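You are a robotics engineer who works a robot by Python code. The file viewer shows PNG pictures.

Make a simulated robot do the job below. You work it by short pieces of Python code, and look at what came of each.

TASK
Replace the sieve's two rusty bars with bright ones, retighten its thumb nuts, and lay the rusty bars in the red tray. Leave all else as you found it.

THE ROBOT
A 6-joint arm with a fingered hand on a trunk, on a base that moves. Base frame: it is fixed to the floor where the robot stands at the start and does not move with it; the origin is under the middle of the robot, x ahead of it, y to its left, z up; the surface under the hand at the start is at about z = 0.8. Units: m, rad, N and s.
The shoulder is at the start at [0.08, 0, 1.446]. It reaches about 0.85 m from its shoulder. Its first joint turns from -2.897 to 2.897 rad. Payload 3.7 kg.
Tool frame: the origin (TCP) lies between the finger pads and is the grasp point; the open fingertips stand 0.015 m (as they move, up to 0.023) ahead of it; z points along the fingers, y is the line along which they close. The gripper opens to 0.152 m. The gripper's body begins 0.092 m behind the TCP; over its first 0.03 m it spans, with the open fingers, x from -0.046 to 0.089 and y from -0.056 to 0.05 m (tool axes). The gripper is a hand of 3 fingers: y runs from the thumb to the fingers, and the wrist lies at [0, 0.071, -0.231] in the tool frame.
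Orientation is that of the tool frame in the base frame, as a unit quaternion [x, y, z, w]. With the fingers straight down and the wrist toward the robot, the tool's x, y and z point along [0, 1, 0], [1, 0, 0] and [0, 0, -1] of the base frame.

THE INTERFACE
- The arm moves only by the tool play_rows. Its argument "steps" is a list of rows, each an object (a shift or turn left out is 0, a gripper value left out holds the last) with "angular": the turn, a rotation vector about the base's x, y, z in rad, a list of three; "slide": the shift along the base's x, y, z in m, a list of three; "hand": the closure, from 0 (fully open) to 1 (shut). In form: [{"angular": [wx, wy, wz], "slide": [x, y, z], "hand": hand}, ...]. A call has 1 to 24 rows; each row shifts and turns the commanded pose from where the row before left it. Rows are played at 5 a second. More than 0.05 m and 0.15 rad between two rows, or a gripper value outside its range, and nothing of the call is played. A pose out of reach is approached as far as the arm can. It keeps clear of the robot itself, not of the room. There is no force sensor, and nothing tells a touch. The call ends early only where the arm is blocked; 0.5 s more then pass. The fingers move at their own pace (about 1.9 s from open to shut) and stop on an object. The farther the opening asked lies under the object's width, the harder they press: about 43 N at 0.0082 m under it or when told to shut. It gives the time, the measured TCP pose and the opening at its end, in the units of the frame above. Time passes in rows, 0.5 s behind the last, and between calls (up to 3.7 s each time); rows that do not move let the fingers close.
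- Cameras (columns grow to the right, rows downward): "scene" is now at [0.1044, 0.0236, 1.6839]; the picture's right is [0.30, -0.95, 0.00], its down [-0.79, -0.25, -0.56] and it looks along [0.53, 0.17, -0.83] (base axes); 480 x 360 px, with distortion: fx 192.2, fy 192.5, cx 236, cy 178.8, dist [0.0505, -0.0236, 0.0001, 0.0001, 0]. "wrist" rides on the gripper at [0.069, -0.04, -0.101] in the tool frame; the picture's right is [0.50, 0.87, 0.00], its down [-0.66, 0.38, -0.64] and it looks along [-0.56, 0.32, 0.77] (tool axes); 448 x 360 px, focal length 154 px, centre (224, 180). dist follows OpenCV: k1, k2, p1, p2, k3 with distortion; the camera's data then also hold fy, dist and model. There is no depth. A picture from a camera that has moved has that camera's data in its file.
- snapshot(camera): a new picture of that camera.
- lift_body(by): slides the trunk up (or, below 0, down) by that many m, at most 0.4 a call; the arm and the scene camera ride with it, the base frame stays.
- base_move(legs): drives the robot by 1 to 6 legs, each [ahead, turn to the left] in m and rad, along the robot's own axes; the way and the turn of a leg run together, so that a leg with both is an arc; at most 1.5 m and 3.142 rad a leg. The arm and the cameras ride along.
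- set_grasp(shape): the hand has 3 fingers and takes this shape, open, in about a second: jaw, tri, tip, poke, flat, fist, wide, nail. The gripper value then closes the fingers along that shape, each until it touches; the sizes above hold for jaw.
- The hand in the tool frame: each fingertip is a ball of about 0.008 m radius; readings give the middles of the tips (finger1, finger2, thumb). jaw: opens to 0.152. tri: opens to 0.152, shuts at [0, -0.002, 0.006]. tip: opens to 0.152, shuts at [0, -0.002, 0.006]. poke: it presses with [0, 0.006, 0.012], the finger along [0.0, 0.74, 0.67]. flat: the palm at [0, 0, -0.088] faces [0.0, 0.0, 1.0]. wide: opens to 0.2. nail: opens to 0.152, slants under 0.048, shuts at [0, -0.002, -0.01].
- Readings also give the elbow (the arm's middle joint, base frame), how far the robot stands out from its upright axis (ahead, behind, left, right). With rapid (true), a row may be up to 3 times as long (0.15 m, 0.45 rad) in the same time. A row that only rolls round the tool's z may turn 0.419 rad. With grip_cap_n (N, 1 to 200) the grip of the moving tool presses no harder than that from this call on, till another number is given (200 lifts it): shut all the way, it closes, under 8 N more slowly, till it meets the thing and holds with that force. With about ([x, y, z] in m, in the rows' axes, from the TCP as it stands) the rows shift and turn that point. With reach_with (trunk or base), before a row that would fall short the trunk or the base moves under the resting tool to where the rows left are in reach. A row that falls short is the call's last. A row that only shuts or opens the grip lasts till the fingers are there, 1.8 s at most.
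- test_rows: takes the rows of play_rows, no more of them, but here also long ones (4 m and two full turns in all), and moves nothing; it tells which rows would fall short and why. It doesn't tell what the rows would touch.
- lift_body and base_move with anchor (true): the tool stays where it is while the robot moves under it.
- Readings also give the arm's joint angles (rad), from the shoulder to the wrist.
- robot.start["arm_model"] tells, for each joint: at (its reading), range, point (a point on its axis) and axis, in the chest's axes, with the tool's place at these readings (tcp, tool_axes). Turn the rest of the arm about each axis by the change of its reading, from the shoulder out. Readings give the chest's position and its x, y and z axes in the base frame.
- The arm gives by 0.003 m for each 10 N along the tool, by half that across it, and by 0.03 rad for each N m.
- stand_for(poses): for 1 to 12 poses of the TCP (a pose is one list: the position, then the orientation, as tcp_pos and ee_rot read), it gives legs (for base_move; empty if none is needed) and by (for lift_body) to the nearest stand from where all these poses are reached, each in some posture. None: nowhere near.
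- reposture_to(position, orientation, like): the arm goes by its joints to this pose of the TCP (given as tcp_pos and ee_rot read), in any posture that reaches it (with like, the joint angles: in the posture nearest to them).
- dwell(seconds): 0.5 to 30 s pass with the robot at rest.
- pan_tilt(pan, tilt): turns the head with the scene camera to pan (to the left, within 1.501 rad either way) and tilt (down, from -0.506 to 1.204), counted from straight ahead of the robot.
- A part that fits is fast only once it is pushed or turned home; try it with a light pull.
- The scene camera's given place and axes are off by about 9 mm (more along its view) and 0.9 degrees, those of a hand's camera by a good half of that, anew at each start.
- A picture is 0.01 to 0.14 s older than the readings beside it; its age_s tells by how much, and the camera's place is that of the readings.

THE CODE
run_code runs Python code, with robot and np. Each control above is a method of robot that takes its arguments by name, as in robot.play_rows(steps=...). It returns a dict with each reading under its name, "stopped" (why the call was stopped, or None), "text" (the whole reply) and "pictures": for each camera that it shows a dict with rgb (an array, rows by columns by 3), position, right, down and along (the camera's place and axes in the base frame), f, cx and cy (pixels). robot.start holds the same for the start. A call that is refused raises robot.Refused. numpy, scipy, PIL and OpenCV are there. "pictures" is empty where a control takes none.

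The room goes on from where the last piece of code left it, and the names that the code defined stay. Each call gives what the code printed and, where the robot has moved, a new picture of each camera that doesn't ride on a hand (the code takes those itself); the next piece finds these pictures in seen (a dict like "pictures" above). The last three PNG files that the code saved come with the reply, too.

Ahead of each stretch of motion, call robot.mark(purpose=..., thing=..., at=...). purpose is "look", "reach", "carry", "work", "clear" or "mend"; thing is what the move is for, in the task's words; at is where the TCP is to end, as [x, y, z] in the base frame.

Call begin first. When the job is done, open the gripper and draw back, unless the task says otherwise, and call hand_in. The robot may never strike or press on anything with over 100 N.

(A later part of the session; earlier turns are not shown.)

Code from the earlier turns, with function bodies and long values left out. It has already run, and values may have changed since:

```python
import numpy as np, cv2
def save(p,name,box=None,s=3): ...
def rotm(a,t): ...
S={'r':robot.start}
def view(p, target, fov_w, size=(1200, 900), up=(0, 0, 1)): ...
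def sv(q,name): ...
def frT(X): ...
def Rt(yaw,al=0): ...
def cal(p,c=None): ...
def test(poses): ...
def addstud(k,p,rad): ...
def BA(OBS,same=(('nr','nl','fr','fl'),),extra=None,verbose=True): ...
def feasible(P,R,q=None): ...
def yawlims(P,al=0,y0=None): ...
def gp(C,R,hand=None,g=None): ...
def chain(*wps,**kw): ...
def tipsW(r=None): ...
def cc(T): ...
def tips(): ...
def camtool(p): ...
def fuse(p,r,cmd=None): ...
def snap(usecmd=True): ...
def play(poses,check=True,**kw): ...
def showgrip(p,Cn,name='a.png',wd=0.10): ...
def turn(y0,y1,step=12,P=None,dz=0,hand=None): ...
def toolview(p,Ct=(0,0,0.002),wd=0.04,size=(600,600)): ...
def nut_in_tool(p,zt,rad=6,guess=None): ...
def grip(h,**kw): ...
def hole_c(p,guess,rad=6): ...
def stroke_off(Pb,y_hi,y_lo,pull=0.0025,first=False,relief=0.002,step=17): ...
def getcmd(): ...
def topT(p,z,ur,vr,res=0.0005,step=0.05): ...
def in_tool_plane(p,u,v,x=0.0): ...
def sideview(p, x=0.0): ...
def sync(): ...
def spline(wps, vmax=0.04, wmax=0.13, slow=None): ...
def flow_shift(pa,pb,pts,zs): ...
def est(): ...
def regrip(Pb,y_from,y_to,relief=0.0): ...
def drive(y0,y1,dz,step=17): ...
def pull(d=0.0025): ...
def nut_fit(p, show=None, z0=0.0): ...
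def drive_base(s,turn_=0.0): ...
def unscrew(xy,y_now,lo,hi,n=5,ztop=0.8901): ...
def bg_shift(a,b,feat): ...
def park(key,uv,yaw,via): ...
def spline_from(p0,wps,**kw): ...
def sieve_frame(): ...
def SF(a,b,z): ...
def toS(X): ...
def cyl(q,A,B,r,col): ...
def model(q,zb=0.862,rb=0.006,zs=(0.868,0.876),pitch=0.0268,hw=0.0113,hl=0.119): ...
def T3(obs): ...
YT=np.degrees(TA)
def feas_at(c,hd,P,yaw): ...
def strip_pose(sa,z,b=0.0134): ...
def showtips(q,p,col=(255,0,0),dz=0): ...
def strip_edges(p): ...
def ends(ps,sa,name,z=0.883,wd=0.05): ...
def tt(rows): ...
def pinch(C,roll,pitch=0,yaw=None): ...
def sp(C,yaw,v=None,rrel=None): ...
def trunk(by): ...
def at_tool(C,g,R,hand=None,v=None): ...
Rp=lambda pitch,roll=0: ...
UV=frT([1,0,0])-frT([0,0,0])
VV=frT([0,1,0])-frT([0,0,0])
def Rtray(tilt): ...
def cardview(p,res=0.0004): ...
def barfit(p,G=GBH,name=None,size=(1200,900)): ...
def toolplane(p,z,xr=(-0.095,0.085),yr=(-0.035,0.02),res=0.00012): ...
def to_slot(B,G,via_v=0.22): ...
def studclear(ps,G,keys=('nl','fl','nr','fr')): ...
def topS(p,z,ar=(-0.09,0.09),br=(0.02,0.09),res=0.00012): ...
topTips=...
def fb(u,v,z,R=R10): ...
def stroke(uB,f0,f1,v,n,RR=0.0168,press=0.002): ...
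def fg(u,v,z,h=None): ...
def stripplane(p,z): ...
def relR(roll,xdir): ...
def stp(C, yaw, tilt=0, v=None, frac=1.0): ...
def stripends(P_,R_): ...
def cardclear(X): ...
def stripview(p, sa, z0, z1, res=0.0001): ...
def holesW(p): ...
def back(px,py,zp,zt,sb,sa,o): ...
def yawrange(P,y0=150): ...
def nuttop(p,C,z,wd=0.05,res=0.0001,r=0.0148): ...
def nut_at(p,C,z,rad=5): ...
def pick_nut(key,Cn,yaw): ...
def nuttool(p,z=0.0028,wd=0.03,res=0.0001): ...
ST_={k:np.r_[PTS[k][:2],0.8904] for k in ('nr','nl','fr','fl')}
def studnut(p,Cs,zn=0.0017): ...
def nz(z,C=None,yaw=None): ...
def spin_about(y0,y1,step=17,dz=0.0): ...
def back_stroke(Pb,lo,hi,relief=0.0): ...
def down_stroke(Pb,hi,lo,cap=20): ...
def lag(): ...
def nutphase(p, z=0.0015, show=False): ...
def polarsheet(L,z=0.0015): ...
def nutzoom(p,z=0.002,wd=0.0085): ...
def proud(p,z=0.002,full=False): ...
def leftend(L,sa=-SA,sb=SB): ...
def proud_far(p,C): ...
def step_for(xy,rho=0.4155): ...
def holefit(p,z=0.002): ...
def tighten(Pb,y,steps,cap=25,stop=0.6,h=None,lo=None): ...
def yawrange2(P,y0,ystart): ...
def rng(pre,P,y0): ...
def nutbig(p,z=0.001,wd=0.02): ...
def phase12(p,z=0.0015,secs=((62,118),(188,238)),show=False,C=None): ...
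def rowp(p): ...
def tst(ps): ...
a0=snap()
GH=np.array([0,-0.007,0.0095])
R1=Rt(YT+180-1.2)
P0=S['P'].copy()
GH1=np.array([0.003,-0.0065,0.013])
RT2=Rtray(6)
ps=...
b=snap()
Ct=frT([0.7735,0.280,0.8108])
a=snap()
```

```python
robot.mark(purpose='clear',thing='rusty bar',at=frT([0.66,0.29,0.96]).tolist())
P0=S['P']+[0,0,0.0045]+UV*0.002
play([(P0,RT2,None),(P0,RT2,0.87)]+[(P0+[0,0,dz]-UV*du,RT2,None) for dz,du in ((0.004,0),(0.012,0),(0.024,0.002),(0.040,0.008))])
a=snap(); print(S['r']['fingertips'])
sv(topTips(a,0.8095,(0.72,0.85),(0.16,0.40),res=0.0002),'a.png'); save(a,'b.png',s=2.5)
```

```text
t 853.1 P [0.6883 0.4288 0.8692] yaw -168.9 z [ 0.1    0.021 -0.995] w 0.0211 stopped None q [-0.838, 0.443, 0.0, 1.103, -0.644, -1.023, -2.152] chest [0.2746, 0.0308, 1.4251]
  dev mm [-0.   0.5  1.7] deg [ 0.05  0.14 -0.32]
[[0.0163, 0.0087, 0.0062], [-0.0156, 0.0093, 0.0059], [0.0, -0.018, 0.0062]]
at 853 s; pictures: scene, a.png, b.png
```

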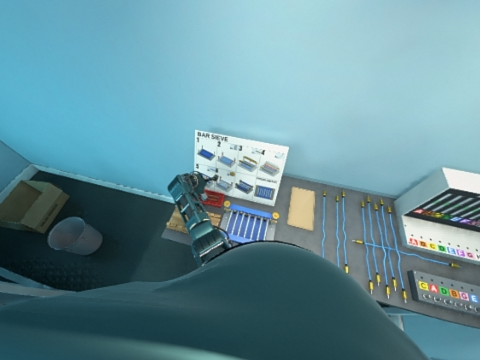

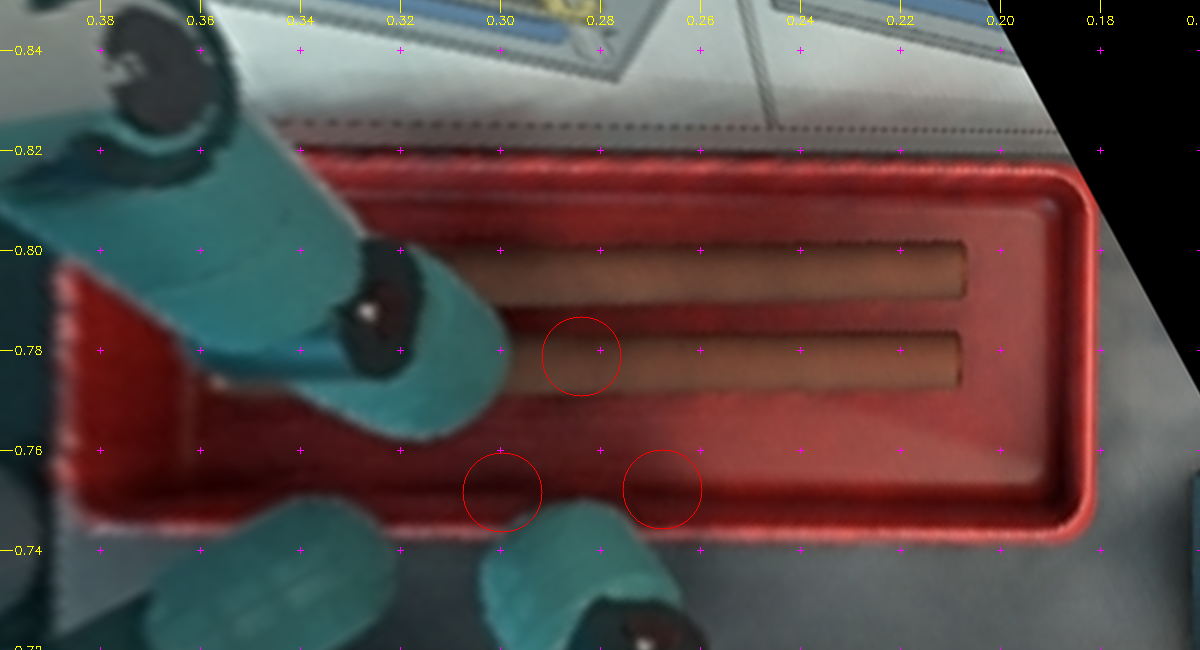

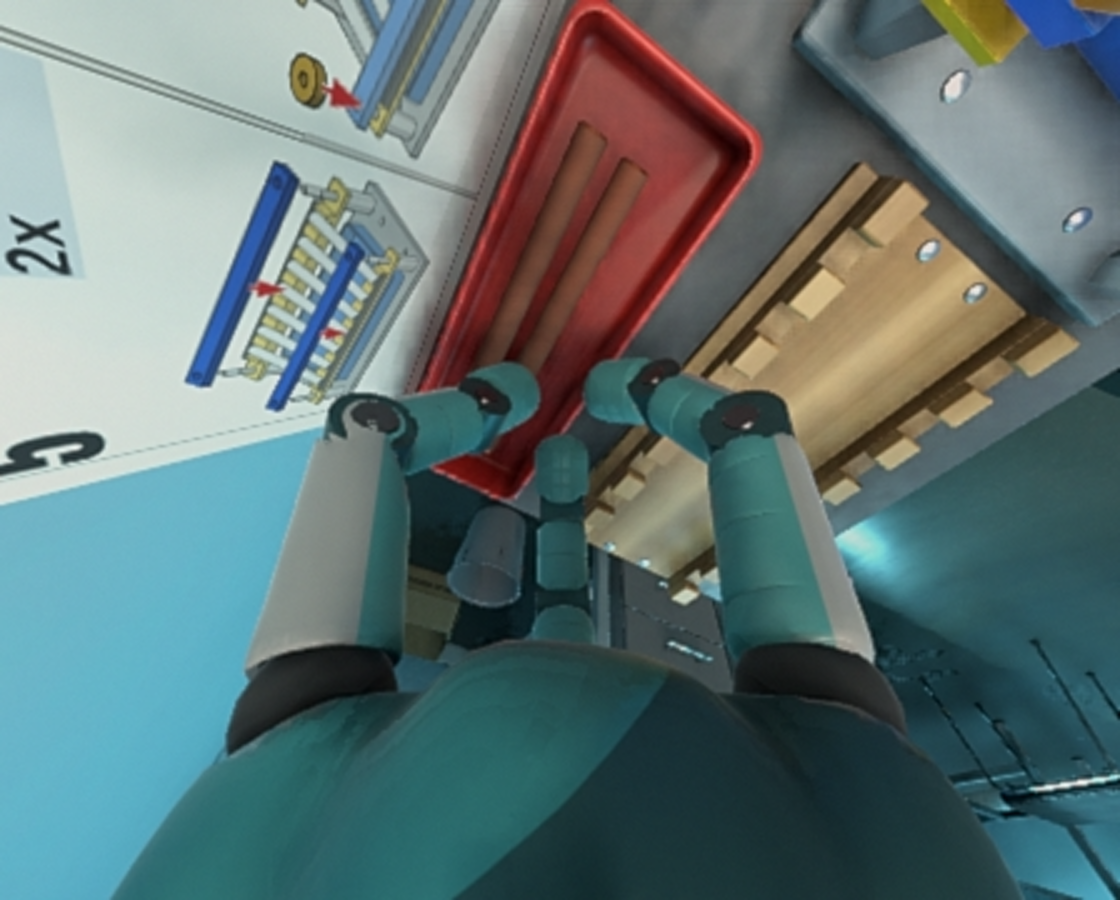

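```python
ps=spline([(frT([0.725,0.287,0.915]),Rtray(4),0.6),(frT([0.66,0.30,0.975]),Rtray(2),0.0),(frT([0.60,0.31,1.02]),Rt(YT+180),0.0)],vmax=0.025)
print(len(ps)); robot.mark(purpose='clear',thing='rusty bar',at=frT([0.60,0.31,1.02]).tolist())
play(ps,grip_cap_n=200)
w=snap(); save(w,'b.png',s=2.5)
ps_=robot.snapshot(camera='scene')['pictures']['scene']
sv(topT(ps_,0.84,(0.52,0.90),(-0.34,0.46),res=0.0006),'a.png'); save(ps_,'c.png',s=2.5)
```

```text
9
t 855.3 P [0.5284 0.4245 1.022 ] yaw -168.6 z [ 0.006  0.001 -1.   ] w 0.1517 stopped None q [-1.148, 0.36, 0.0, 1.876, -0.637, -1.813, -2.337] chest [0.2742, 0.0308, 1.425]
  dev mm [1.9 1.5 2. ] deg [ 0.03 -0.32 -0.01]
at 855 s; pictures: scene, b.png, a.png, c.png
```

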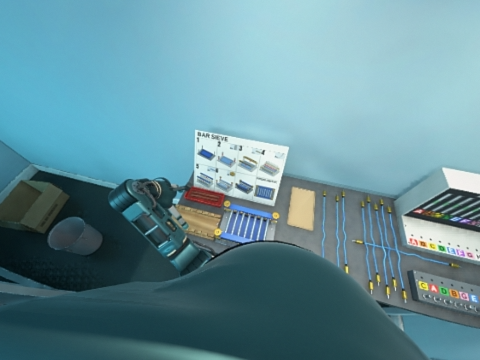

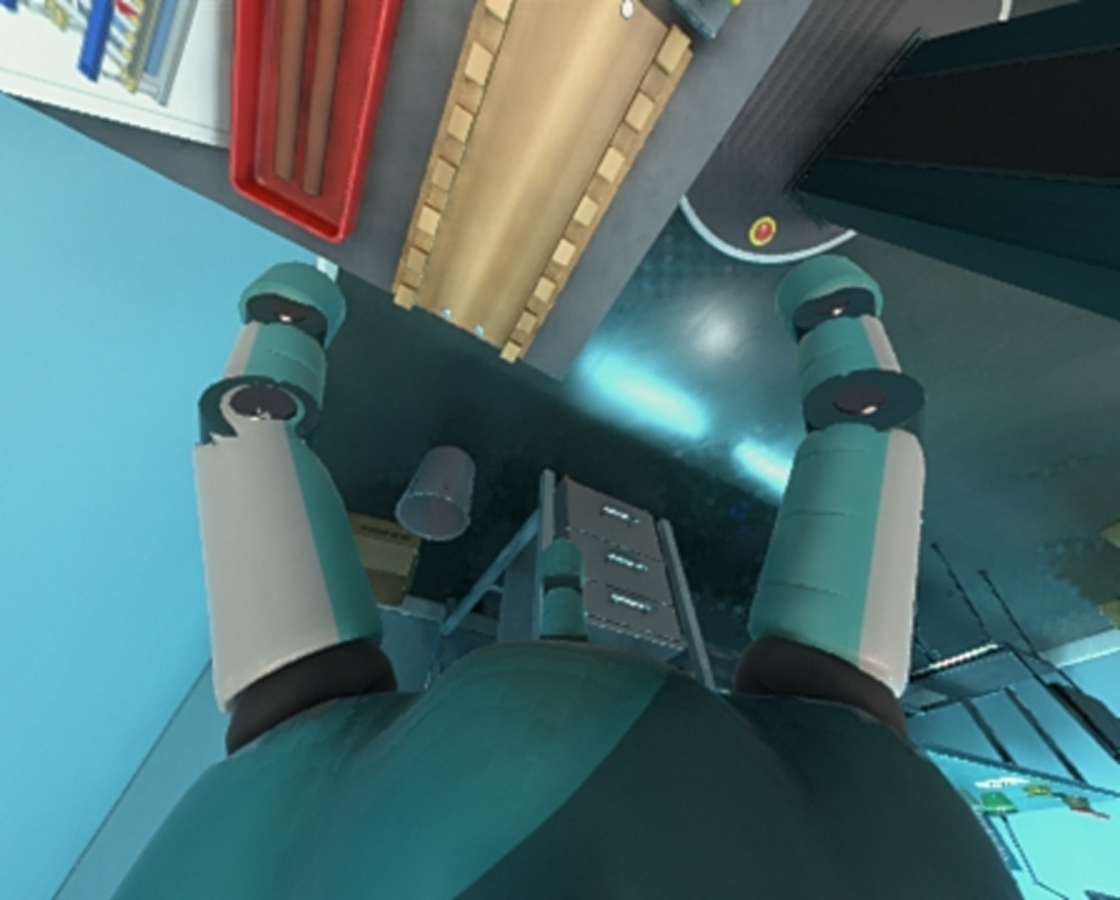

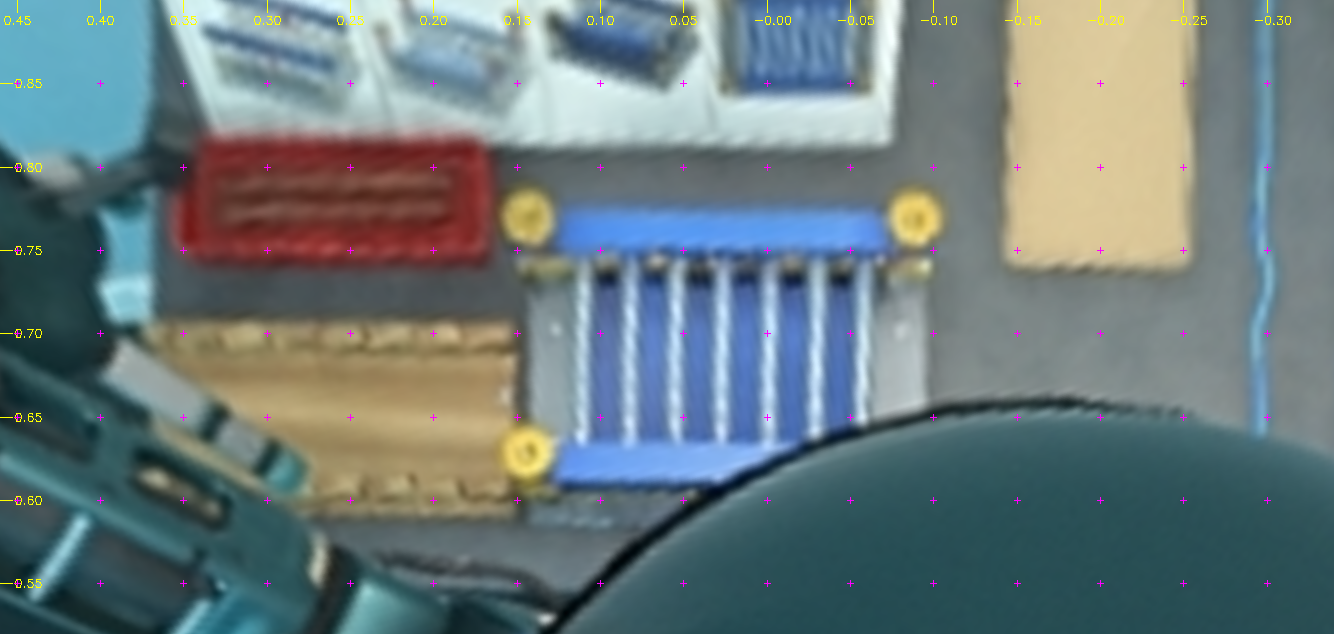

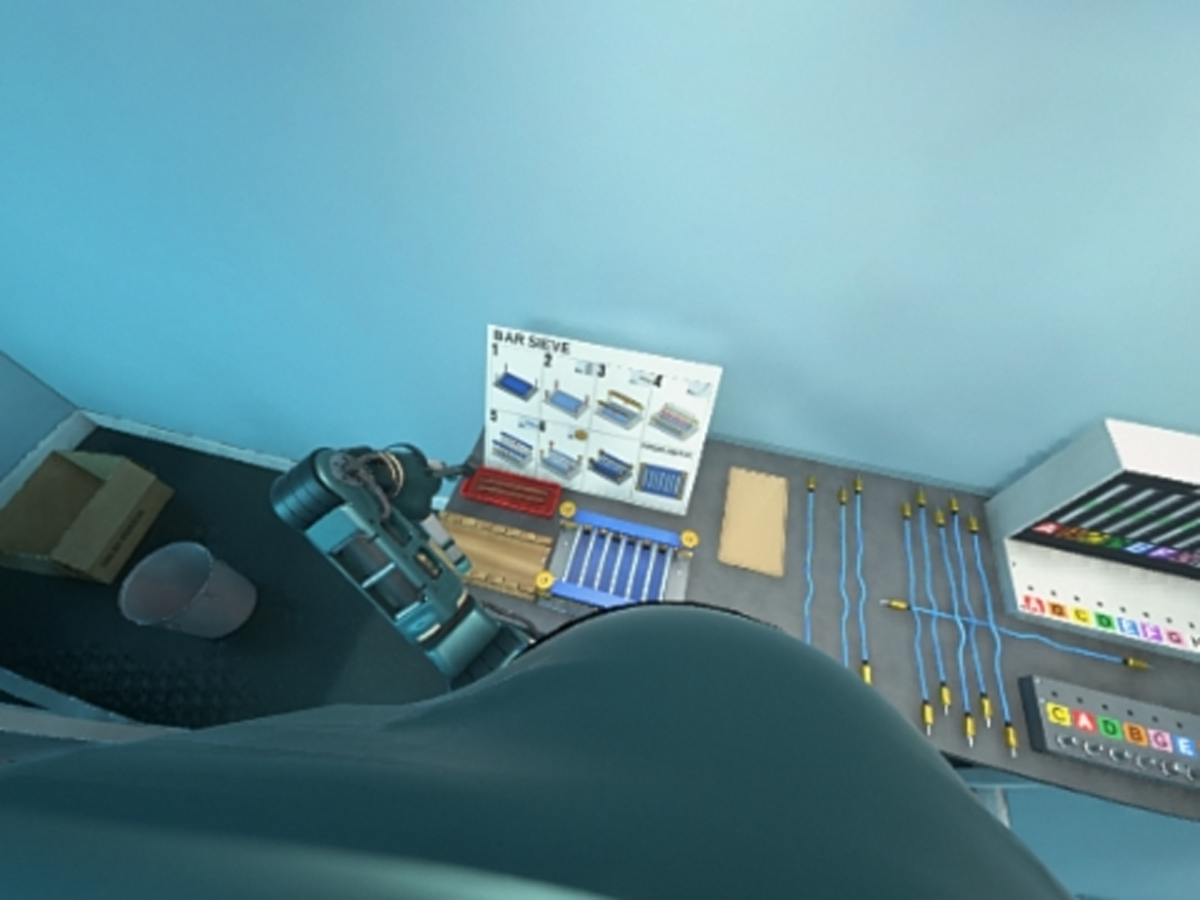

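```python
p0=robot.start['pictures']['scene']
A=np.array(topT(p0,0.805,(0.5,1.05),(-0.95,0.48),res=0.001,step=0.1)); B=np.array(topT(ps_,0.805,(0.5,1.05),(-0.95,0.48),res=0.001,step=0.1))
sv(np.vstack([A,B]),'a.png')
ims=[view(cal(a0),ST_[k]-[0,0,0.008],0.06,(450,450))['rgb'] for k in ('nr','fr','nl','fl')]
sv(np.hstack(ims),'c.png')
```

```text
at 855 s; pictures: a.png, c.png
```

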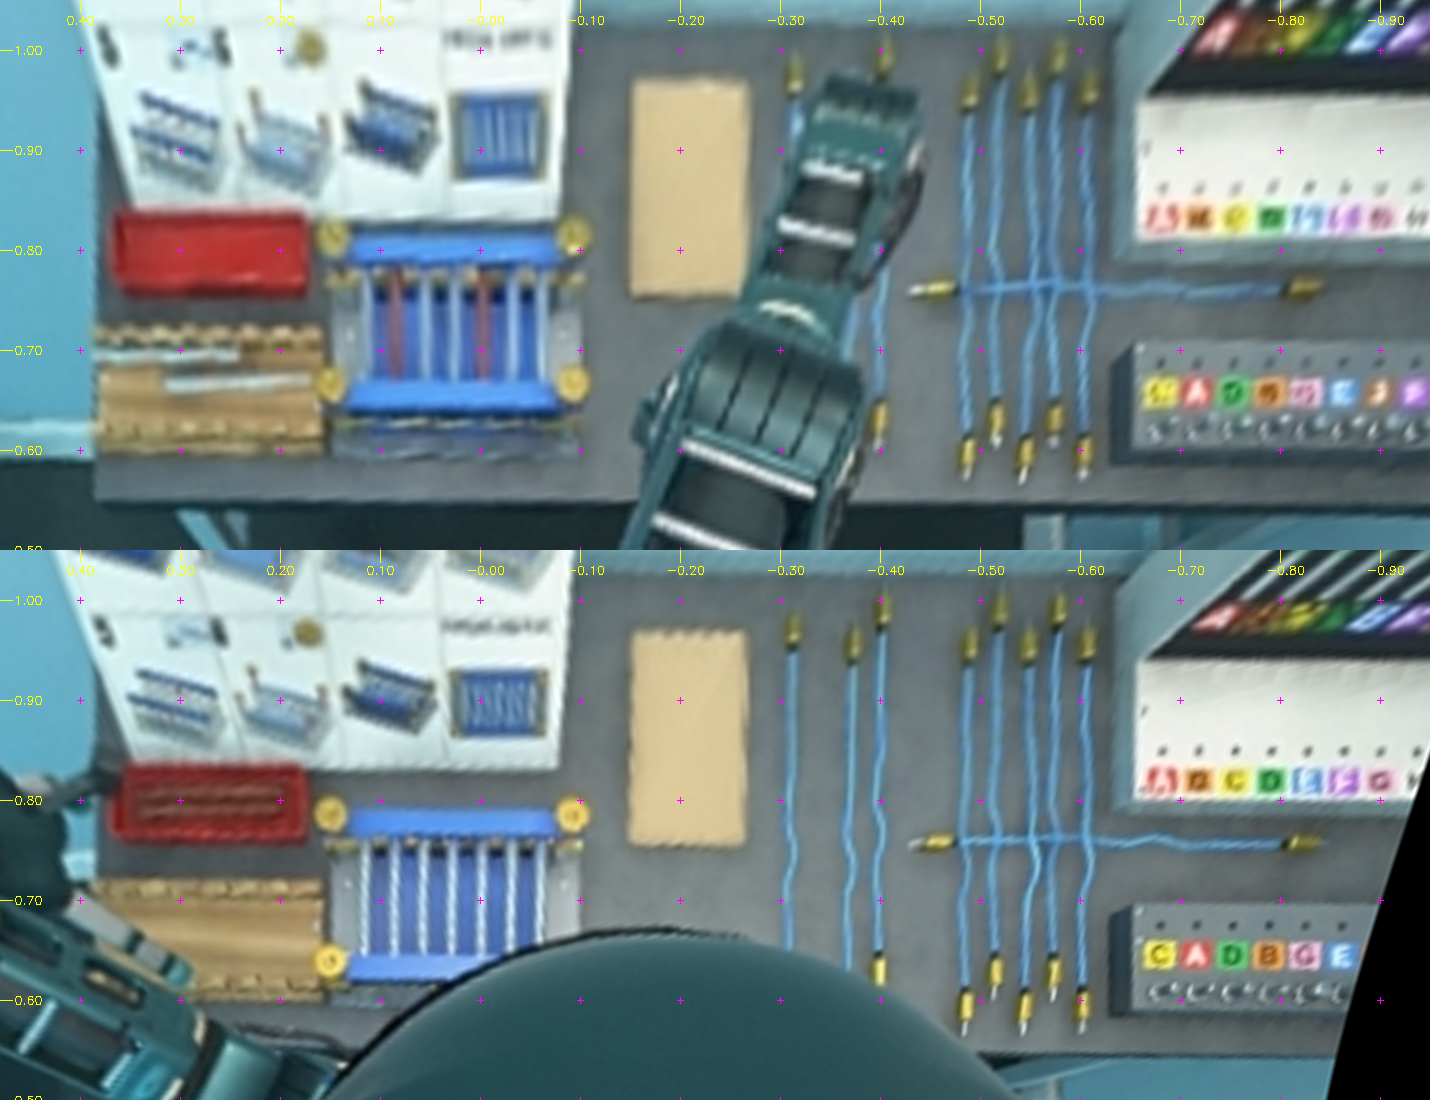

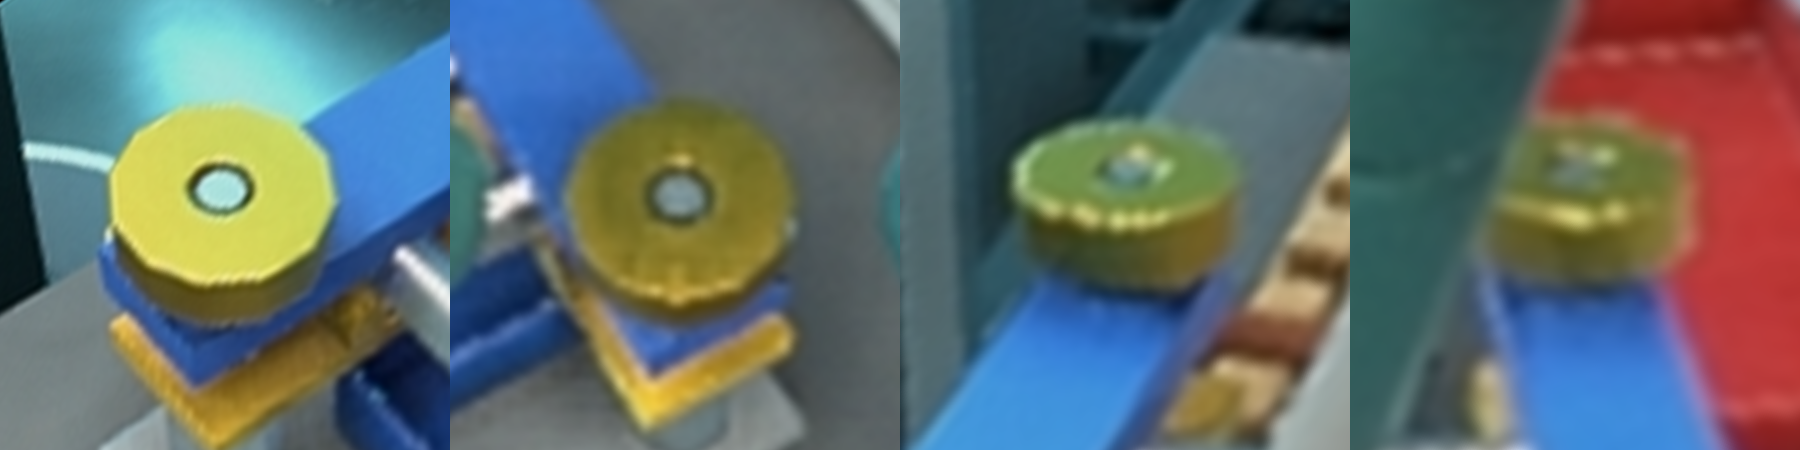

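Request:
hand_in()

```text
Handed in.
```

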